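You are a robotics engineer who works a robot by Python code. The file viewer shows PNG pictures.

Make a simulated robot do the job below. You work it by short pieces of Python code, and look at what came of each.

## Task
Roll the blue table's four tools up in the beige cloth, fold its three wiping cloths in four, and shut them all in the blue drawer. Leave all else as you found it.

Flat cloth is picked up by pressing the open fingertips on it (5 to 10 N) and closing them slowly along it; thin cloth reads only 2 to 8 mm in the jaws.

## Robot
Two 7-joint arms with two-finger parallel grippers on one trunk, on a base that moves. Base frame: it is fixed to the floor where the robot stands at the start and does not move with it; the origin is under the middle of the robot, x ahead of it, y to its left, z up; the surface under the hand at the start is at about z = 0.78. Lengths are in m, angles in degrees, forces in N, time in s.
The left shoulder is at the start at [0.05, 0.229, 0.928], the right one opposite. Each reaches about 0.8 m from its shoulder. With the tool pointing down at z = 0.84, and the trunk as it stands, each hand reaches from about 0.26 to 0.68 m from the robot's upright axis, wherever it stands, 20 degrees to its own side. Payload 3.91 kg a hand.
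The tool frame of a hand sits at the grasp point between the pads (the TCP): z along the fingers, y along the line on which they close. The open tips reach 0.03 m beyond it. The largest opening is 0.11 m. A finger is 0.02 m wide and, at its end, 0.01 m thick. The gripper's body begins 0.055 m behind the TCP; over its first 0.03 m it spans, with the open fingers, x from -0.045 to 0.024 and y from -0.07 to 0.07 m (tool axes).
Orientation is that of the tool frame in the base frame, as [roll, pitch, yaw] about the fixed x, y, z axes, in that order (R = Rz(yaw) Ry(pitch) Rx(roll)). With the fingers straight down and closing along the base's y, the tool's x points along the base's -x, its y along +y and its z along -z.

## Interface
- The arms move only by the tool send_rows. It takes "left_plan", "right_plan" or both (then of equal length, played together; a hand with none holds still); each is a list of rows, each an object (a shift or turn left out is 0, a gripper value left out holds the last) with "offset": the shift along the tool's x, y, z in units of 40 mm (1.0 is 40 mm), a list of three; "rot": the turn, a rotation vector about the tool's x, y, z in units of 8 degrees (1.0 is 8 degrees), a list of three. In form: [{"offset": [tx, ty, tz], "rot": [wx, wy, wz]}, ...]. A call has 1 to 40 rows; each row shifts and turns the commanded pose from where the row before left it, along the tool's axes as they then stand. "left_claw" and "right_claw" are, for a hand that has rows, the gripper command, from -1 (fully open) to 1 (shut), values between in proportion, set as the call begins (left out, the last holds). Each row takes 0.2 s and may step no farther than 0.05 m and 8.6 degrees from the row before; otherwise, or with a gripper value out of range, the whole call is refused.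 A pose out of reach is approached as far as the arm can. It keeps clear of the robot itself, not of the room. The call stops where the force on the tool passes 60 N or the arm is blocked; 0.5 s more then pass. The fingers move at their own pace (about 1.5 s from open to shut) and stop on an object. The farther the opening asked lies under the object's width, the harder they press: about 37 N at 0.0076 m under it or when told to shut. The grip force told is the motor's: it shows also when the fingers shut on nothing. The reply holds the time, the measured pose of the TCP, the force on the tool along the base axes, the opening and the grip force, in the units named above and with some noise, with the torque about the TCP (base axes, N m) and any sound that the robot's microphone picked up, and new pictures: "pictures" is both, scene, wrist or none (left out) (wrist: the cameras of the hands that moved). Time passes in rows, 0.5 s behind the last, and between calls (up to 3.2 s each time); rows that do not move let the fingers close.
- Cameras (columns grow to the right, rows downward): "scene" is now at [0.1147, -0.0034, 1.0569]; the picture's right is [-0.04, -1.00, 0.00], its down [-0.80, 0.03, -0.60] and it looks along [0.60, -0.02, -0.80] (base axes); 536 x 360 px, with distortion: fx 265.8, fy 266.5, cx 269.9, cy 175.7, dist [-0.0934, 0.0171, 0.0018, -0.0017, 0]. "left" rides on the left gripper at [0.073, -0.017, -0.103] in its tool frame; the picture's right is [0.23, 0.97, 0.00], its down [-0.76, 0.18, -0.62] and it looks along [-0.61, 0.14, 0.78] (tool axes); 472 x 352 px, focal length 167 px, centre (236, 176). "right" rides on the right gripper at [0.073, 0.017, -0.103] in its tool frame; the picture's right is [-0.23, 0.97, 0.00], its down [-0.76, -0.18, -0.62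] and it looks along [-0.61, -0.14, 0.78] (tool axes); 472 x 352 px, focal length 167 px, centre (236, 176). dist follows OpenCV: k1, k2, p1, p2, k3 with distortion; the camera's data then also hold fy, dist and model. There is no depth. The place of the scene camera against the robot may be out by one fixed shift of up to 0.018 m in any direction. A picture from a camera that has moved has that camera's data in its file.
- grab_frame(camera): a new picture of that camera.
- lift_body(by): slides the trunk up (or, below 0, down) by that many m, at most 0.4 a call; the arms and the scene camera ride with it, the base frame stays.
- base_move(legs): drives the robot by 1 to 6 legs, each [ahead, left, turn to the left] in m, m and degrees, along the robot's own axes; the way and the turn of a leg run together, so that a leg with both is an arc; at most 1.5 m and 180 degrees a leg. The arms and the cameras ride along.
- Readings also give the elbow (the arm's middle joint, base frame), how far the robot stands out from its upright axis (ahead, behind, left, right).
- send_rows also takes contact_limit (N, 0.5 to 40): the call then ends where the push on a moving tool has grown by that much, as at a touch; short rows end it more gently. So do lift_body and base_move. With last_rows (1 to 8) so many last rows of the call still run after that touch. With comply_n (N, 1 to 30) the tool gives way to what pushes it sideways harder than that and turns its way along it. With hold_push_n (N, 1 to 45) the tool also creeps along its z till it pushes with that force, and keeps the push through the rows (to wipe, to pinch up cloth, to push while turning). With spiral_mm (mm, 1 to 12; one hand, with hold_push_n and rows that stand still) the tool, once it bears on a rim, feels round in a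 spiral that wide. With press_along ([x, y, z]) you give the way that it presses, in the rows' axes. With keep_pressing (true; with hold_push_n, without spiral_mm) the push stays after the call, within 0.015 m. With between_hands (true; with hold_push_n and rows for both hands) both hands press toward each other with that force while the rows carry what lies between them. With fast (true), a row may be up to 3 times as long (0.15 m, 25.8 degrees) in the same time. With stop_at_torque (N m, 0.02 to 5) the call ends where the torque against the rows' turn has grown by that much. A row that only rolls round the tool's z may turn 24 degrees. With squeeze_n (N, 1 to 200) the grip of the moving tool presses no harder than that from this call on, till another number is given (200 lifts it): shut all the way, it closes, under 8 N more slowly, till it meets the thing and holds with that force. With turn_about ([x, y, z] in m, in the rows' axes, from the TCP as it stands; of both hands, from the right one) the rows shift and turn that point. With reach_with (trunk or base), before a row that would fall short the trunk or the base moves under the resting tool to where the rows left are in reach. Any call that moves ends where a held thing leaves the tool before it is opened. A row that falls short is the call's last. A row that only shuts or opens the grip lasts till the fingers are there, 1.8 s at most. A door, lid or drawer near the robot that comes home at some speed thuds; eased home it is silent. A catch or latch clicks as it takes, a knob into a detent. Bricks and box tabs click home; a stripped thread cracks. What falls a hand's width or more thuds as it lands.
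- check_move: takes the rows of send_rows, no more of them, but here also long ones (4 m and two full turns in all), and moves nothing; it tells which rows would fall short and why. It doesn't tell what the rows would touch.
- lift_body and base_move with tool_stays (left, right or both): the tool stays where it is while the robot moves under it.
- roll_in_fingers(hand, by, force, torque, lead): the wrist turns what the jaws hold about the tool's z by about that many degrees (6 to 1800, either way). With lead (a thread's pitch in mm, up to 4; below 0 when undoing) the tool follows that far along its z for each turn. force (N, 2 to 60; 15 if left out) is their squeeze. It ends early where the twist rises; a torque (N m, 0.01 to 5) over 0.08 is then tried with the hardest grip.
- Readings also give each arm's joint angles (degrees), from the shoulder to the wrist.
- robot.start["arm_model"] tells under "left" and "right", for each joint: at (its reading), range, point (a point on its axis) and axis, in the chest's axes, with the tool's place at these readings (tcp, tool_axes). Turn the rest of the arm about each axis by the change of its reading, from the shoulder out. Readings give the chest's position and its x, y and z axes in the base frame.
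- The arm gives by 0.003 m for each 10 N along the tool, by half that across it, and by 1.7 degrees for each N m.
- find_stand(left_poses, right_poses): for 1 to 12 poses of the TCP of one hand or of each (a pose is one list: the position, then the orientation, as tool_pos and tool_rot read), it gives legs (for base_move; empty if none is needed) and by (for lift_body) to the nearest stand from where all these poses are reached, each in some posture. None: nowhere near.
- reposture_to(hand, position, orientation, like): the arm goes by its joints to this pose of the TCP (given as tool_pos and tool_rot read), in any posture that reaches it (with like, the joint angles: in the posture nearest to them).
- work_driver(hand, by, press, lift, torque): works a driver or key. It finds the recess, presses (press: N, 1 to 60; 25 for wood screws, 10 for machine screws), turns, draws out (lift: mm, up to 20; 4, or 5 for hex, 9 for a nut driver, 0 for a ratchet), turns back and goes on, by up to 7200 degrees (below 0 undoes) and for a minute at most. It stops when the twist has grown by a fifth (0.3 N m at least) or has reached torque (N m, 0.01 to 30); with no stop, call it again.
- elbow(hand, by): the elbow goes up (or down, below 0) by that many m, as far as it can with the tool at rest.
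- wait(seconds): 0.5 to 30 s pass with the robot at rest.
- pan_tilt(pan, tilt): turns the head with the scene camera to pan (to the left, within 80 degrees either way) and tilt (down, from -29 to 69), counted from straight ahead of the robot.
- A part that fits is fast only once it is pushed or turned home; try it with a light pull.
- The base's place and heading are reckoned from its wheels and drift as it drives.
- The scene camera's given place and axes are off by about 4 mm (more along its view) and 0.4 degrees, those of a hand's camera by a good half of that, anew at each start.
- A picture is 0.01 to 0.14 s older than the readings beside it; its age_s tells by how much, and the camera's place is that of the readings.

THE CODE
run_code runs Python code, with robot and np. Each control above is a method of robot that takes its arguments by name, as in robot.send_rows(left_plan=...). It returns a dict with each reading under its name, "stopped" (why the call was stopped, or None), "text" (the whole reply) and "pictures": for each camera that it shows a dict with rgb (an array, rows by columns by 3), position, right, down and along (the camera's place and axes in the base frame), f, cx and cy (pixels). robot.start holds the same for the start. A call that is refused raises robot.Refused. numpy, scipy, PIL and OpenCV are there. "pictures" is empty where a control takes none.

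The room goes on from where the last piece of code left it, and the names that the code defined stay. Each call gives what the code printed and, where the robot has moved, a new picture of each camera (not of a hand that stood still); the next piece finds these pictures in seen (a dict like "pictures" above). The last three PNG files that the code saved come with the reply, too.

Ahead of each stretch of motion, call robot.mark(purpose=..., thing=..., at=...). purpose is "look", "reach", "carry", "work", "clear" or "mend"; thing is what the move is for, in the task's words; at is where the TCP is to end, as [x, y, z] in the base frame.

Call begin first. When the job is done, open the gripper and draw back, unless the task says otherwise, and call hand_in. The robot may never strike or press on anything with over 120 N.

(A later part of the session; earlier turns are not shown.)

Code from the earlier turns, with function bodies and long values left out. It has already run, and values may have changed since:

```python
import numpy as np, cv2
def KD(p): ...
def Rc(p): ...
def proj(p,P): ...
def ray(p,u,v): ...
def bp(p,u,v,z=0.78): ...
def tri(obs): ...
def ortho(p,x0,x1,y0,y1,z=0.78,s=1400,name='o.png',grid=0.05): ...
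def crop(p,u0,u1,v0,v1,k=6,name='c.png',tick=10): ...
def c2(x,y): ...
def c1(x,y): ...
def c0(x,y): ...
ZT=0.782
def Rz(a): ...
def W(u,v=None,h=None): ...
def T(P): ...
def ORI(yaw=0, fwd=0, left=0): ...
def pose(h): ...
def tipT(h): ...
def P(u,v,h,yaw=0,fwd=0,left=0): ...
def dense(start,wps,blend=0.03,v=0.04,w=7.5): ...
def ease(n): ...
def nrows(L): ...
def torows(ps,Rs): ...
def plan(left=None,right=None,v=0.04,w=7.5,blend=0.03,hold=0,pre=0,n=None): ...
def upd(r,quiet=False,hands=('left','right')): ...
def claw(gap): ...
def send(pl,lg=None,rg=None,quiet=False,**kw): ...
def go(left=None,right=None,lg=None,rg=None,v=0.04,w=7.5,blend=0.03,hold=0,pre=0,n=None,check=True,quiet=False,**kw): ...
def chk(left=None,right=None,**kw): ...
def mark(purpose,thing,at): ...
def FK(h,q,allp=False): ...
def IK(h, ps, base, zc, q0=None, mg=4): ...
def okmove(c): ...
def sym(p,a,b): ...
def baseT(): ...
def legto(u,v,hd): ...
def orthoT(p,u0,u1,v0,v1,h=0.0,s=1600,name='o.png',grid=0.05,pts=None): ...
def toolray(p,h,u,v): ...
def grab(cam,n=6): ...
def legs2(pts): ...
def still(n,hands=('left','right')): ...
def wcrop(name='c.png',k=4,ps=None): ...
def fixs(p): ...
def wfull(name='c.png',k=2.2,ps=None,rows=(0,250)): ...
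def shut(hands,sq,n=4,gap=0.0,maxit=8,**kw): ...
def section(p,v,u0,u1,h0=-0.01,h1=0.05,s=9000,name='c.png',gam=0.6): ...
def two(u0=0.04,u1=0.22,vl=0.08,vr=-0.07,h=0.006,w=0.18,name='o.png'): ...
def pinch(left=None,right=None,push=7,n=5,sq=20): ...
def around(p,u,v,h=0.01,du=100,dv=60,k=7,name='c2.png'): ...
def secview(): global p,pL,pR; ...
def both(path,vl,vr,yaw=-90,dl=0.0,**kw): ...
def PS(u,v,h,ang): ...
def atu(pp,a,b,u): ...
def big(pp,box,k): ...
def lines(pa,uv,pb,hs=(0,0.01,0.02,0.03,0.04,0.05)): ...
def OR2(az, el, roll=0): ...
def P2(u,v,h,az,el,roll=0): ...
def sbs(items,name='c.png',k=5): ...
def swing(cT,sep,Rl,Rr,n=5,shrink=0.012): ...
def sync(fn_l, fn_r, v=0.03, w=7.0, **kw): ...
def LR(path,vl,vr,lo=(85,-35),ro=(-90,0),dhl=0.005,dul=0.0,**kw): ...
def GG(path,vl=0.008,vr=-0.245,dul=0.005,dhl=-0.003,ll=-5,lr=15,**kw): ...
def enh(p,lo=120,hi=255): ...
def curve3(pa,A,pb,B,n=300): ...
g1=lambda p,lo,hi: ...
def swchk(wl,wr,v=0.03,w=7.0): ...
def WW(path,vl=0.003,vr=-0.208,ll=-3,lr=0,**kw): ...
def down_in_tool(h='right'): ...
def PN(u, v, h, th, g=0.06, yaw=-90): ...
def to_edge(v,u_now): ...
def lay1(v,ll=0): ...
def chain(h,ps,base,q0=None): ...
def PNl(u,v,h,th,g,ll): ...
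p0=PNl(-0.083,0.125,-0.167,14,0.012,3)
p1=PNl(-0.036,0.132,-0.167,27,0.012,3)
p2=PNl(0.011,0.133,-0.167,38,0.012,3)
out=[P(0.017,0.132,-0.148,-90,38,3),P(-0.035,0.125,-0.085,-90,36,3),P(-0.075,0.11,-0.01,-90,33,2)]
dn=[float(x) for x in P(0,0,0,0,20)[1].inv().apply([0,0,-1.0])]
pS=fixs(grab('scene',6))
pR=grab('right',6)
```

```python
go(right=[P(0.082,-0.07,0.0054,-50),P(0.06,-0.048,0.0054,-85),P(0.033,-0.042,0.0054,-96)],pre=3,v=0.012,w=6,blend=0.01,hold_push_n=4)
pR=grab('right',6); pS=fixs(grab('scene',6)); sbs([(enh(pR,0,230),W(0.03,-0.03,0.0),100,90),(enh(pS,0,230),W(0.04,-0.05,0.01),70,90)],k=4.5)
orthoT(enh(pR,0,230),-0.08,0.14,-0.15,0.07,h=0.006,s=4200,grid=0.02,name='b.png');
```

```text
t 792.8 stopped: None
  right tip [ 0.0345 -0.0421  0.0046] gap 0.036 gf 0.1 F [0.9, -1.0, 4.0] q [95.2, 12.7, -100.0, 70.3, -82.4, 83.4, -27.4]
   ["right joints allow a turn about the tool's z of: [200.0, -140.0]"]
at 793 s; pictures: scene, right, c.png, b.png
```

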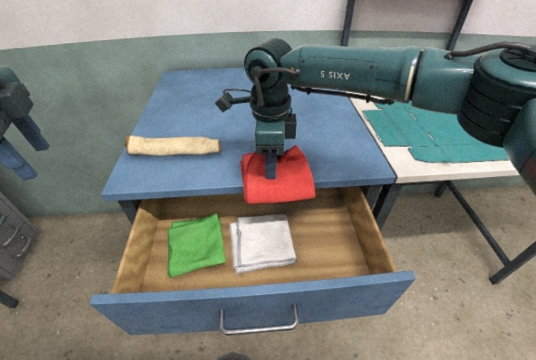

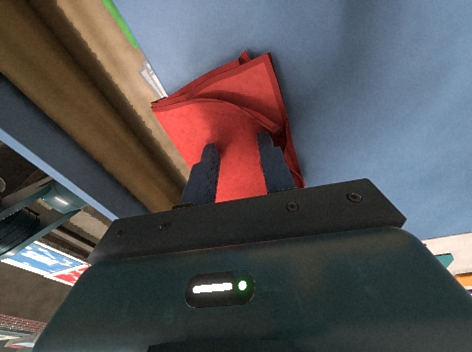

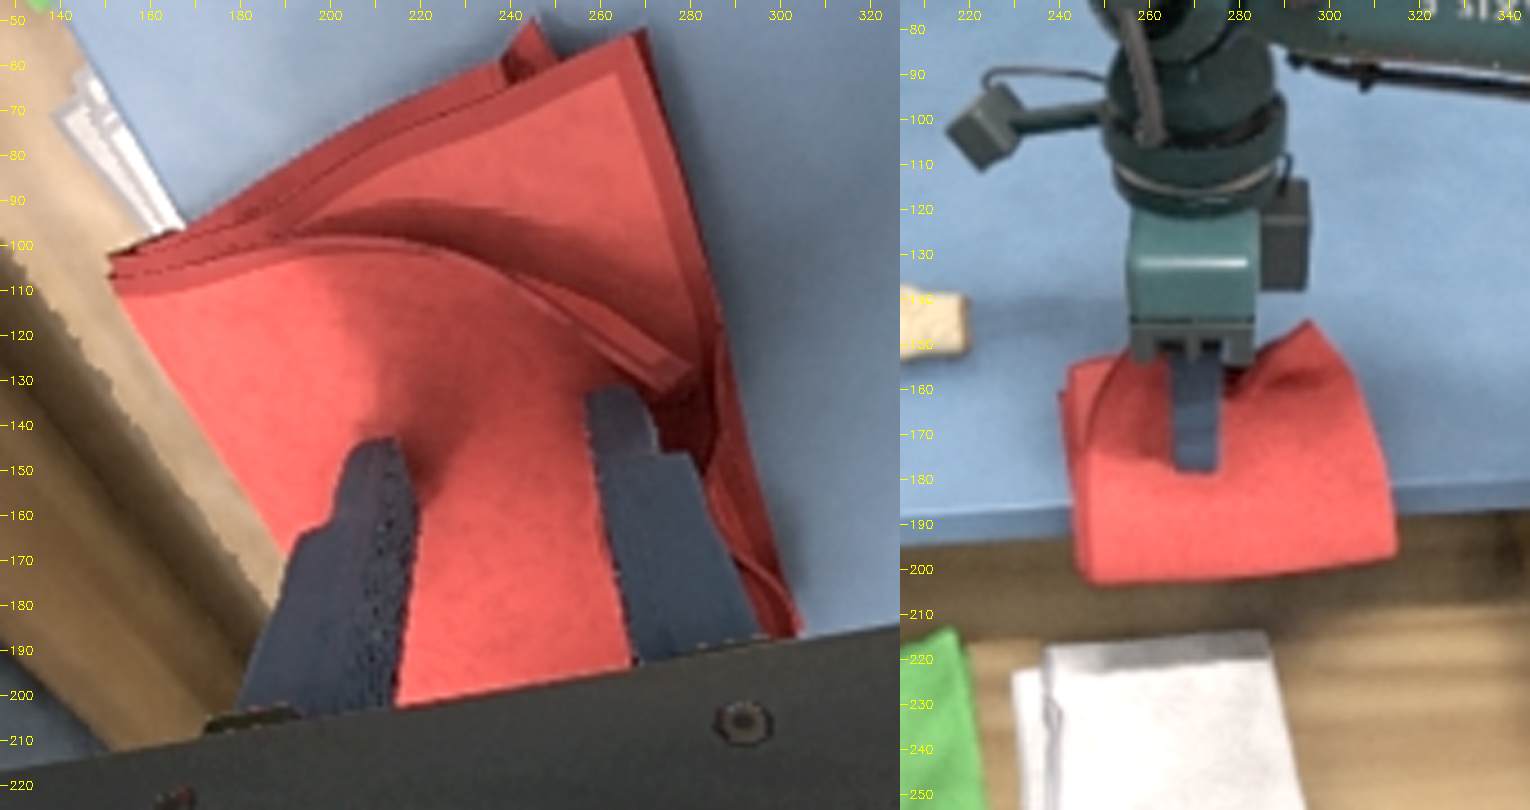

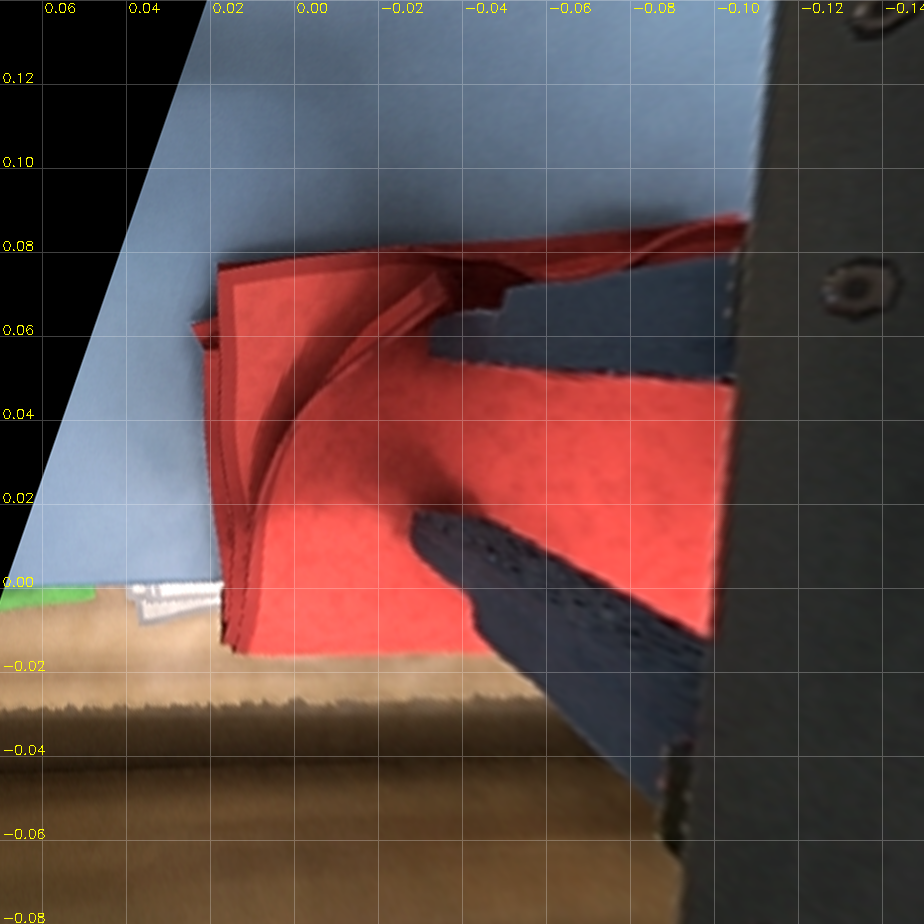

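```python
X,e=tri([(pR,151,105),(pS,246,202.5)]); print(T(X),e)
ve=-0.05
mark('reach','red wiping cloth',P(-0.005,ve,0.005,-90,59))
go(right=[P(0.034,-0.043,0.02,-95,2),P(0.022,ve,0.044,-92,16)],v=0.02,w=7,blend=0.006,quiet=True)
go(right=[P(-0.005,ve,0.062,-90,42),P(-0.042,ve,0.056,-90,58),P(-0.044,ve,-0.010,-90,60),P(-0.004,ve,-0.010,-90,60)],rg=0.07,v=0.025,w=7.5,blend=0.012)
pS=fixs(grab('scene',5)); pR=grab('right',6); crop(enh(pR,10,220),130,380,10,220,5,'c.png')
```

```text
[-0.0292  0.0128 -0.0222] [np.float64(0.00013167345656000243), np.float64(0.0001316734565600003)]
t 797.2 stopped: None
  right tip [-0.0033 -0.0501 -0.0095] gap 0.0698 gf 0.1 F [-0.6, 0.3, 0.0] q [97.1, 16.4, -124.2, 119.6, -158.1, 85.3, 33.7]
   ["right joints allow a turn about the tool's z of: [150.0, -230.0]"]
at 797 s; pictures: scene, right, c.png
```

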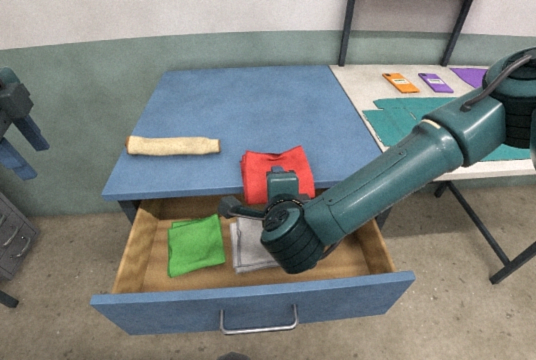

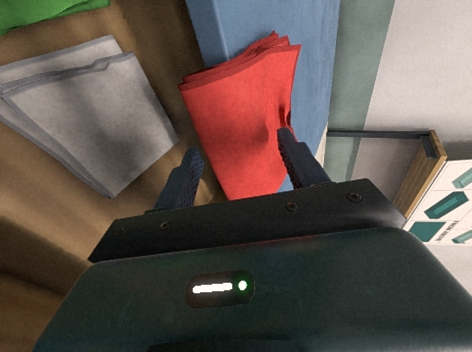

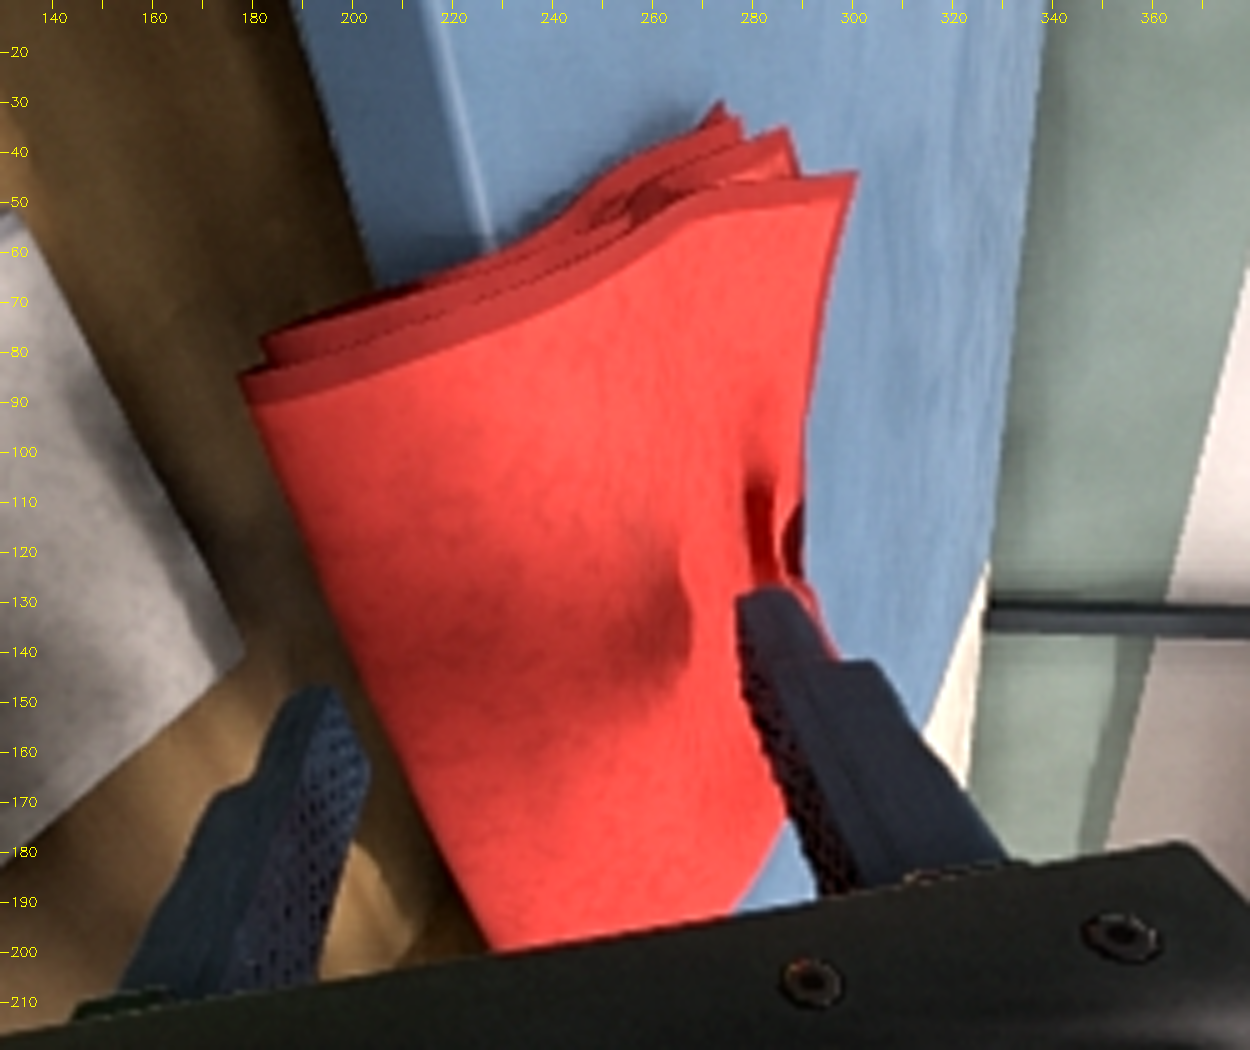

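```python
ve=-0.05
go(right=[P(0.008,ve,-0.008,-90,60)],v=0.01,quiet=True)
go(right=[P(0.001,ve,0.009,-90,60)],rg=0.04,n=3,quiet=True)
go(right=[P(-0.005,ve,0.005,-90,59)],rg=0.0,squeeze_n=18,n=2,quiet=True)
shut(['right'],18,n=2)
pR=grab('right',6); crop(enh(pR,10,220),130,380,10,220,5,'c.png')
v=-0.166
lift=[P(-0.012,-0.052,0.045,-90,52),P(-0.035,-0.07,0.085,-90,38),P(-0.07,-0.12,0.06,-90,26),P(-0.075,-0.16,0.0,-90,24)]
path=[(-0.06,-0.036,34),(-0.03,-0.048,44),(-0.005,-0.066,46),(-0.008,-0.09,40),(-0.03,-0.105,31),(-0.055,-0.115,21),(-0.075,-0.126,12)]
chk(right=lift+[P(u,v,h,-90,f,0) for u,h,f in path],v=0.025,w=7,blend=0.008)
chain('right',lift+[P(u,v,h,-90,f,0) for u,h,f in path],tuple(baseT()))
```

```text
shut [('right', 0.0043, 35.1, array([-0.0047, -0.05  ,  0.0058]), [-0.2, 0.0, 2.0])]
20 every row is in reach
    right [-0.012 -0.052  0.045] [ 103.   21. -113.  123. -141.   83.   22.] 0.0
    right [-0.035 -0.07   0.085] [ 107.   29. -101.  123. -117.   83.    8.] 0.0
    right [-0.07 -0.12  0.06] [ 106.   39. -101.  127. -107.   81.   -0.] 0.0
    right [-0.075 -0.16   0.   ] [  98.   47. -105.  129. -116.   77.   -3.] 0.0
    right [-0.06  -0.166 -0.036] [ 106.   42. -127.  131. -136.   66.   14.] 0.0
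    right [-0.03  -0.166 -0.048] [ 103.   39. -132.  128. -152.   67.   23.] 0.0
    right [-0.005 -0.166 -0.066] [ 102.   35. -135.  122. -156.   64.   27.] 0.0
    right [-0.008 -0.166 -0.09 ] [ 101.   34. -135.  119. -150.   59.   24.] 0.0
    right [-0.03  -0.166 -0.105] [ 102.   34. -135.  118. -139.   55.   17.] 0.0
    right [-0.055 -0.166 -0.115] [ 103.   33. -135.  117. -124.   52.    8.] 0.0
    right [-0.075 -0.166 -0.126] [ 103.   32. -135.  114. -110.   50.   -2.] 0.0
at 801 s; pictures: scene, right, c.png
```

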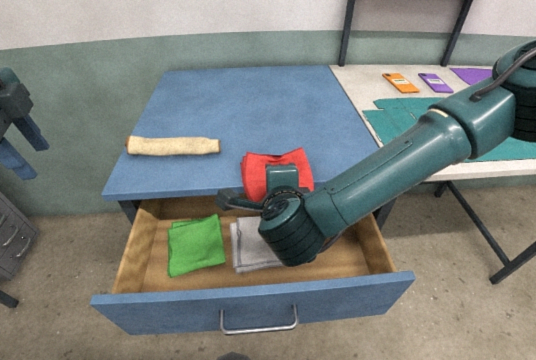

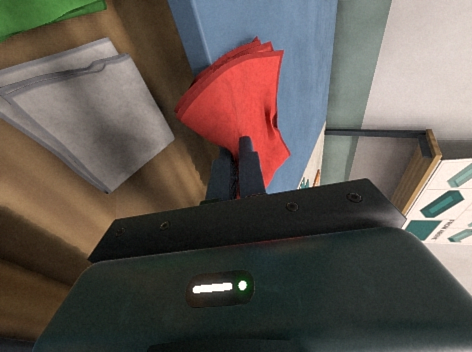

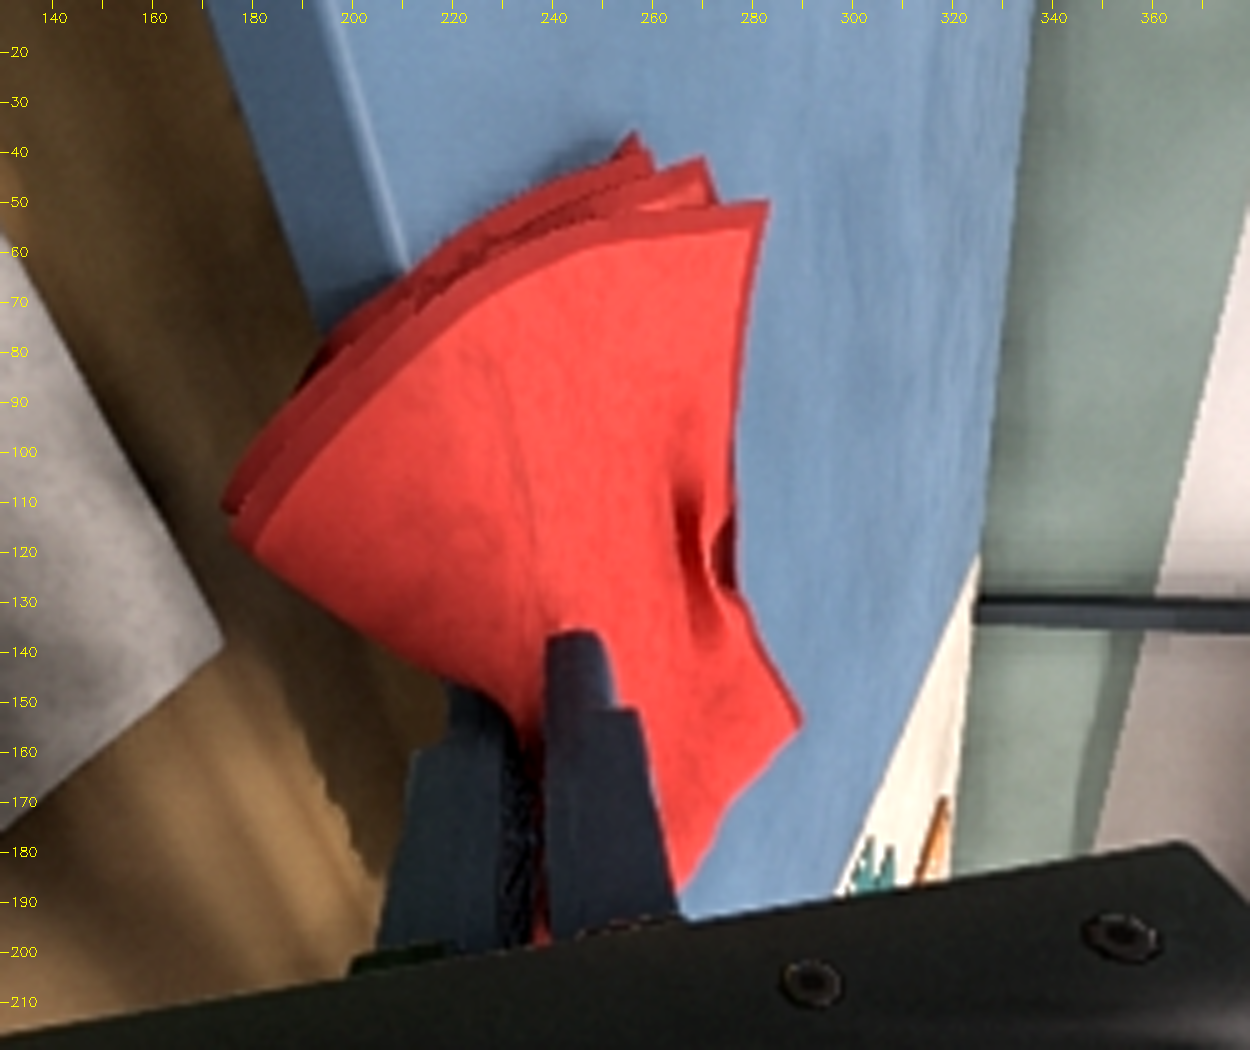

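```python
mark('carry','red wiping cloth',P(-0.108,-0.166,-0.16,-90,3))
go(right=lift,v=0.022,w=5,blend=0.02)
pS=fixs(grab('scene',8)); pR=grab('right',8); t=tipT('right'); sbs([(enh(pR,0,200),W(t[0]+0.02,t[1],t[2]-0.05),90,90),(enh(pS,0,220),W(t[0]+0.0,t[1],t[2]-0.05),70,90)],k=5)
```

```text
t 803.8 stopped: None
  right tip [-0.075  -0.1601 -0.0012] gap 0.0043 gf 18.4 F [-0.4, -0.1, -0.2] q [105.9, 45.8, -114.4, 129.1, -114.4, 70.8, -1.6]
   ["right joints allow a turn about the tool's z of: [180.0, -180.0]"]
at 805 s; pictures: scene, right, c.png
```

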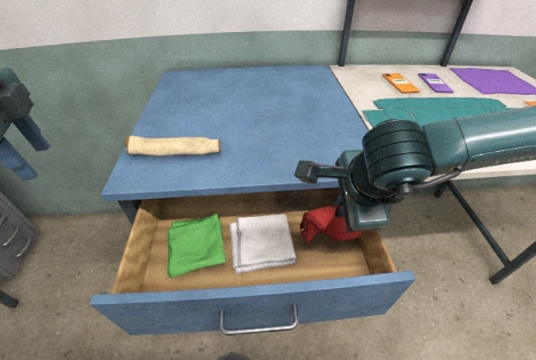

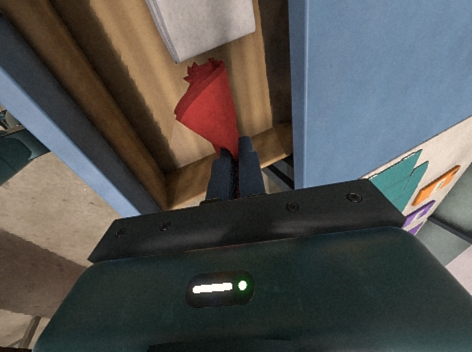

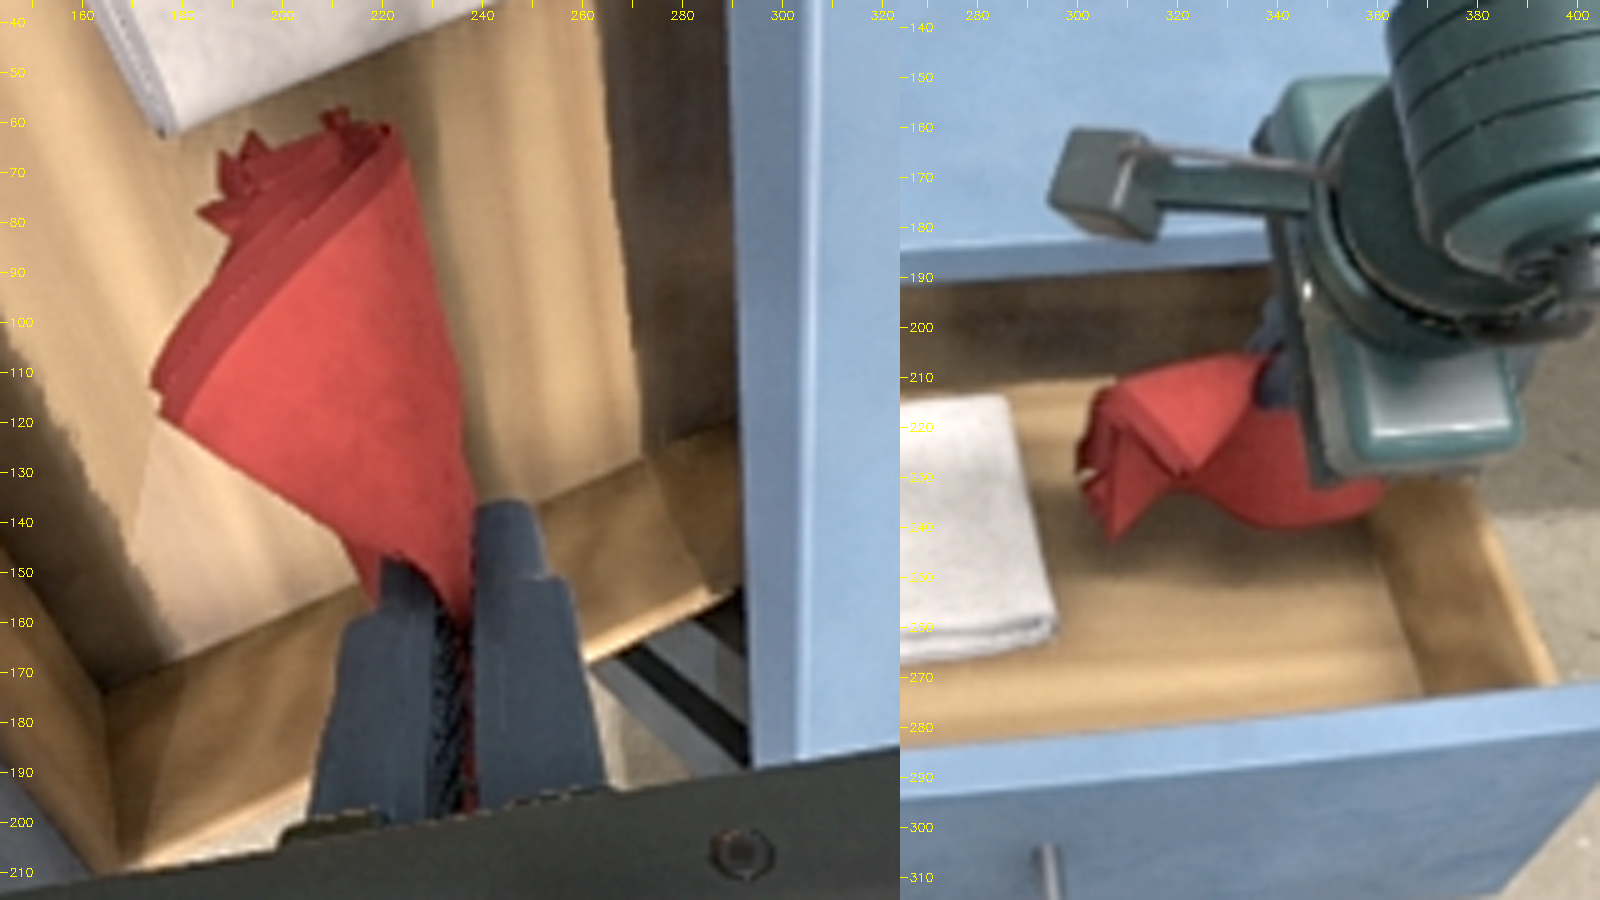

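```python
for nm,obs in [('c4',[(pS,307,243),(pR,183,78)]),('c3',[(pS,302.5,236),(pR,187,66)]),('c3b',[(pS,302.5,236),(pR,194,62)]),('c2',[(pS,300,229),(pR,209,58)]),('near-left',[(pS,321,230),(pR,174,113)])]:
    X,e=tri(obs); print(nm,T(X),np.round(e,4))
print([T(bp(pS,340,240,ZT+h)).round(3).tolist() for h in (-0.07,-0.08,-0.09,-0.1)])
print([T(bp(pS,360,233,ZT+h)).round(3).tolist() for h in (-0.05,-0.07,-0.08,-0.09,-0.1)])
print('wall foot',T(bp(pS,364,255,ZT-0.173)),T(bp(pR,180,171,ZT-0.173)),T(bp(pR,260,134,ZT-0.173)),'white',T(bp(pR,176,63,ZT-0.17)))
```

```text
c4 [-0.0867 -0.1036 -0.0894] [0.0009 0.0009]
c3 [-0.0812 -0.0937 -0.0713] [0.0009 0.0009]
c3b [-0.0712 -0.0946 -0.0856] [0.0029 0.0029]
c2 [-0.0532 -0.0937 -0.0874] [0.0015 0.0015]
near-left [-0.1119 -0.1162 -0.0091] [0.0005 0.0005]
[[-0.097, -0.166, -0.07], [-0.091, -0.17, -0.08], [-0.085, -0.173, -0.09], [-0.079, -0.177, -0.1]]
[[-0.098, -0.202, -0.05], [-0.085, -0.211, -0.07], [-0.079, -0.215, -0.08], [-0.072, -0.22, -0.09], [-0.066, -0.224, -0.1]]
wall foot [-0.0792 -0.2483 -0.173 ] [-0.1453 -0.2531 -0.173 ] [ 0.037  -0.2467 -0.173 ] white [-0.0783 -0.0891 -0.17  ]
at 805 s; pictures: none, as the robot has not moved
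```

```python
v=-0.168
path=[(-0.06,-0.036,34),(-0.03,-0.048,44),(0.002,-0.064,48),(-0.002,-0.081,43),(-0.022,-0.09,35),(-0.046,-0.10,26),(-0.068,-0.114,16),(-0.082,-0.127,11)]
go(right=[P(u,v,h,-90,f,0) for u,h,f in path],v=0.015,w=5,blend=0.007)
pS=fixs(grab('scene',8)); pR=grab('right',8); t=tipT('right'); sbs([(enh(pR,0,200),W(t[0]+0.02,t[1]+0.01,t[2]-0.03),90,100),(enh(pS,0,220),W(t[0]+0.02,t[1],t[2]-0.04),60,100)],k=5)
```

```text
t 809.1 stopped: None
  right tip [-0.0829 -0.168  -0.1267] gap 0.0043 gf 18.5 F [0.0, 0.0, 0.4] q [93.9, 40.1, -123.0, 114.6, -112.9, 58.9, -7.7]
   ["right joints allow a turn about the tool's z of: [190.0, -170.0]"]
at 810 s; pictures: scene, right, c.png
```

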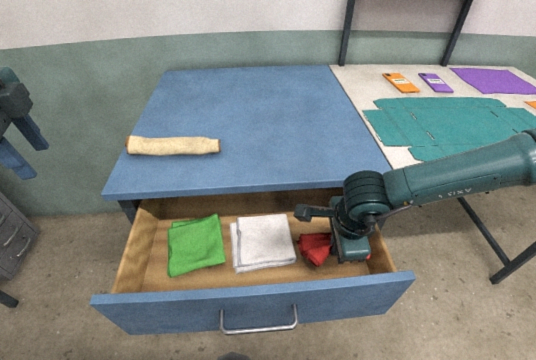

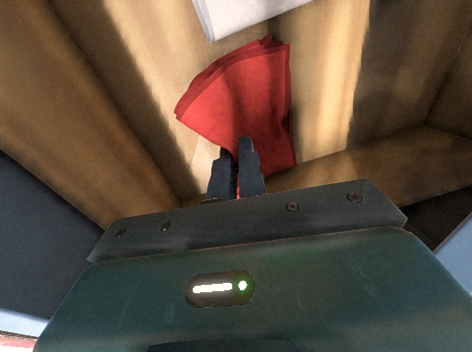

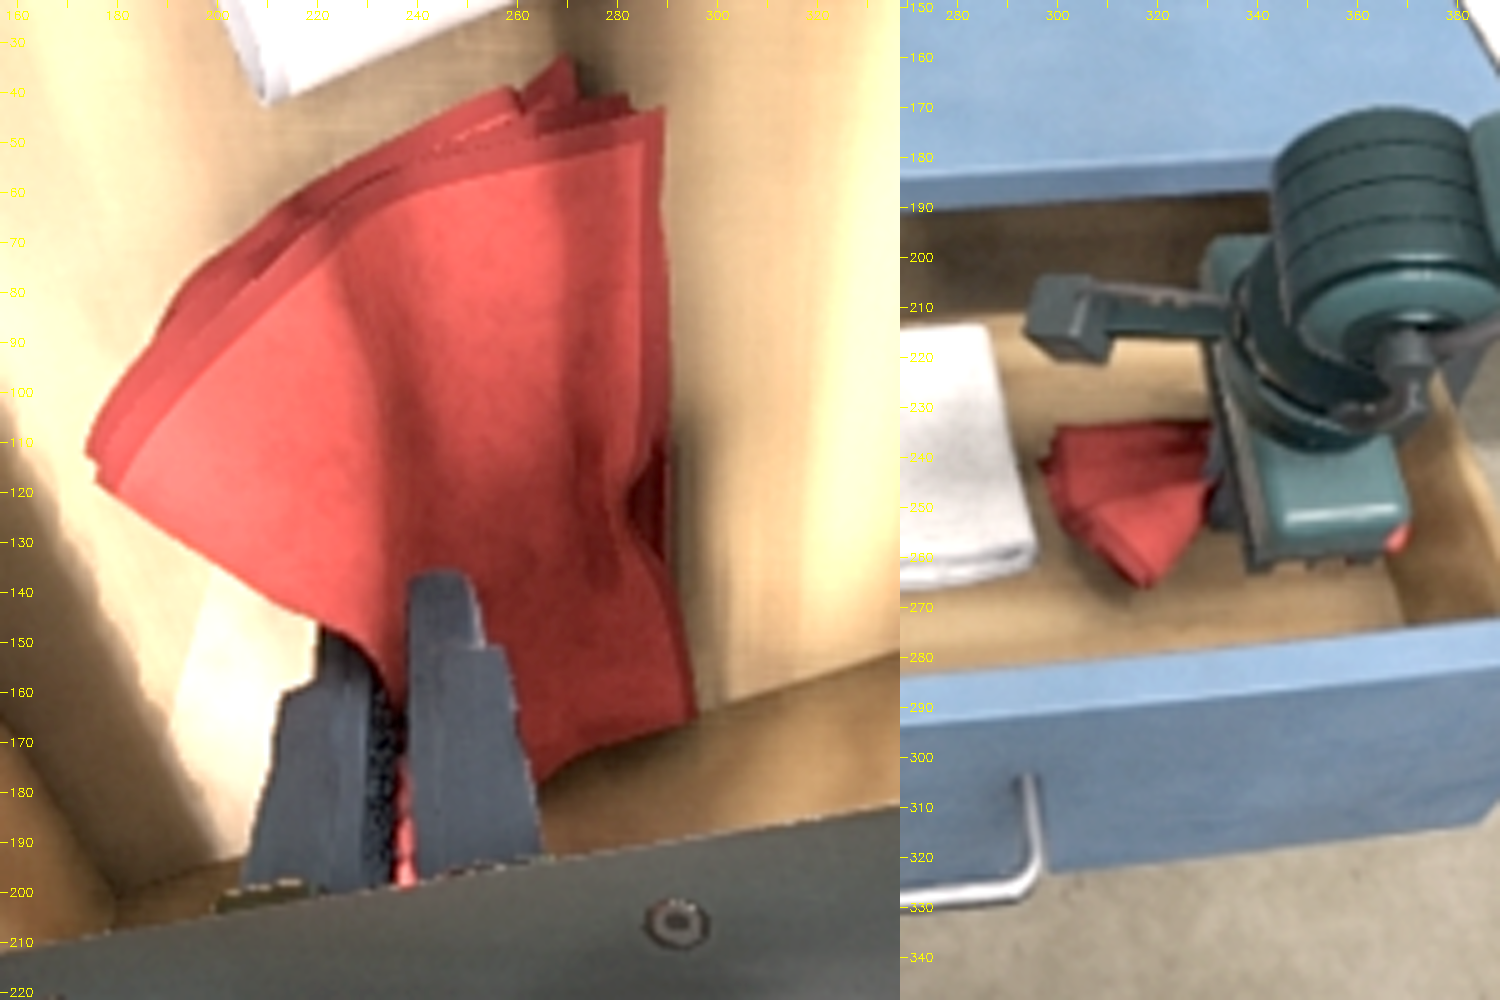

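```python
go(right=[P(-0.094,-0.165,-0.139,-90,7),P(-0.102,-0.163,-0.151,-90,4),P(-0.108,-0.167,-0.161,-90,3)],v=0.01,w=5,blend=0.004,contact_limit=5)
pS=fixs(grab('scene',8)); pR=grab('right',8); t=tipT('right'); sbs([(enh(pR,0,200),W(t[0]+0.02,t[1]+0.01,t[2]-0.01),100,110),(enh(pS,0,220),W(t[0]+0.02,t[1],t[2]-0.01),60,110)],k=4.5)
```

```text
t 812.0 stopped: None
  right tip [-0.1073 -0.1668 -0.1608] gap 0.0043 gf 18.5 F [0.0, -0.2, 0.6] q [90.2, 37.7, -124.6, 110.6, -107.1, 57.2, -11.4]
   ["right joints allow a turn about the tool's z of: [190.0, -160.0]"]
at 812 s; pictures: scene, right, c.png
```

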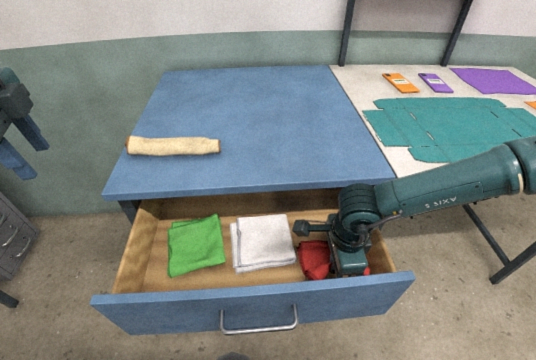

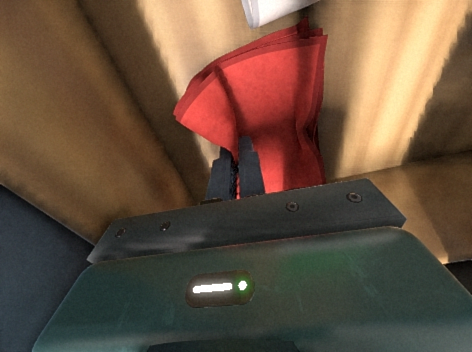

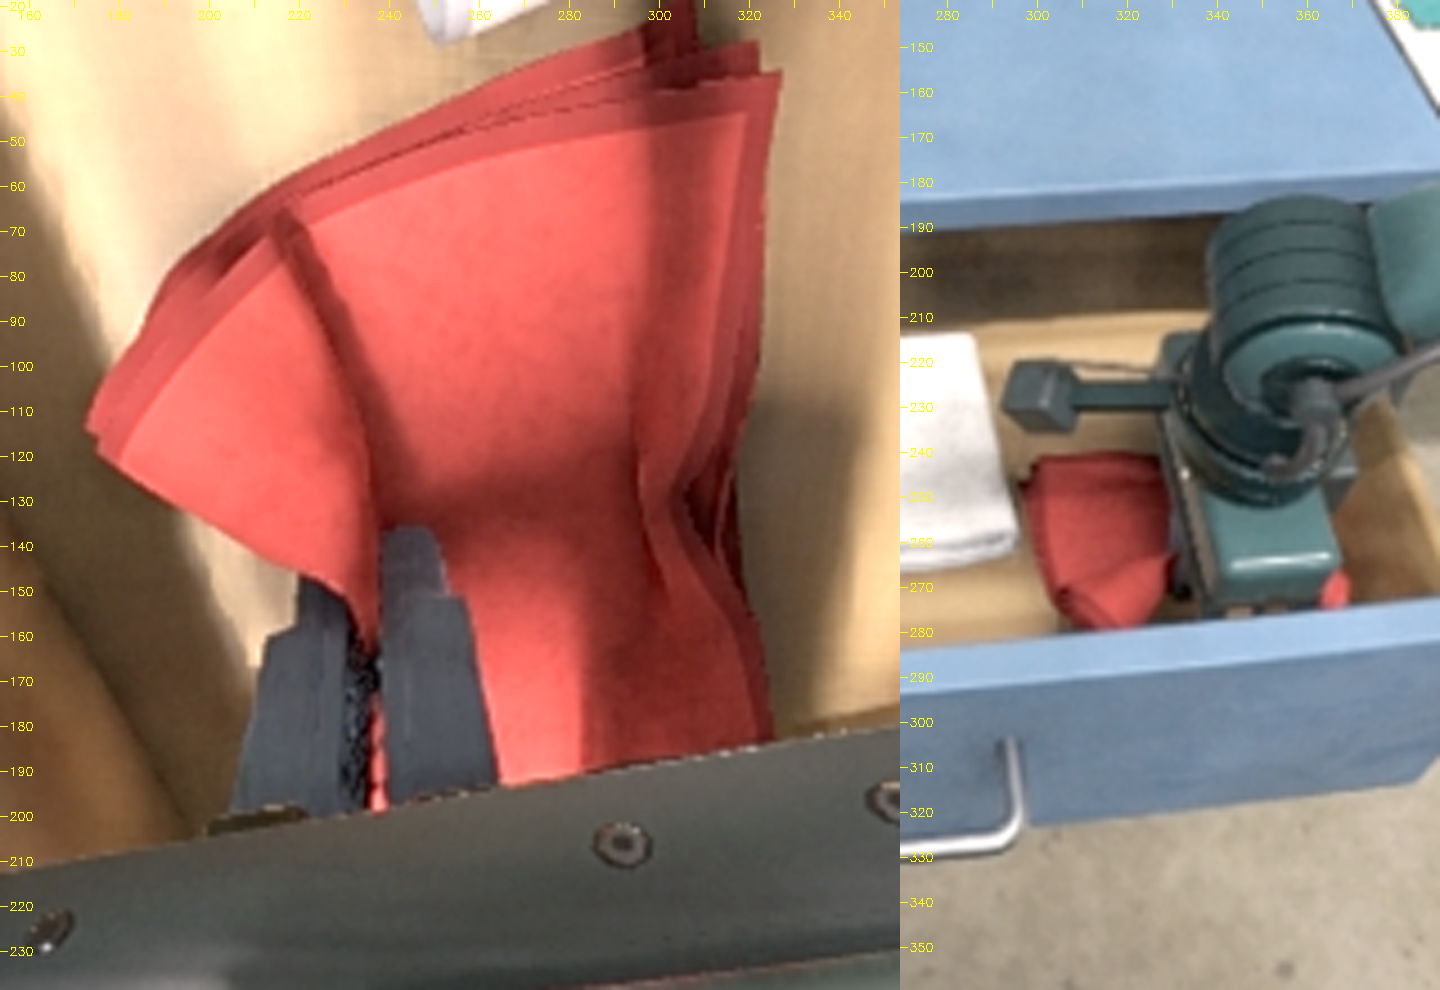

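```python
tgt=P(-0.114,-0.166,-0.125,-90,0)
mark('clear','red wiping cloth',tgt)
go(right=[P(-0.116,-0.167,-0.159,-90,-2),tgt],rg=0.046,pre=2,v=0.009,w=2.5,squeeze_n=200)
pR=grab('right',8); pS=fixs(grab('scene',6))
orthoT(enh(pR,0,200),-0.2,0.06,-0.28,0.0,h=-0.165,s=3200,grid=0.02,name='a.png');
```

```text
t 814.6 stopped: None
  right tip [-0.1135 -0.1665 -0.1254] gap 0.0464 gf 0.1 F [0.1, -0.1, 0.2] q [94.1, 39.3, -122.0, 112.4, -98.3, 61.8, -15.9]
   ["right joints allow a turn about the tool's z of: [190.0, -150.0]"]
at 815 s; pictures: scene, right, a.png
```

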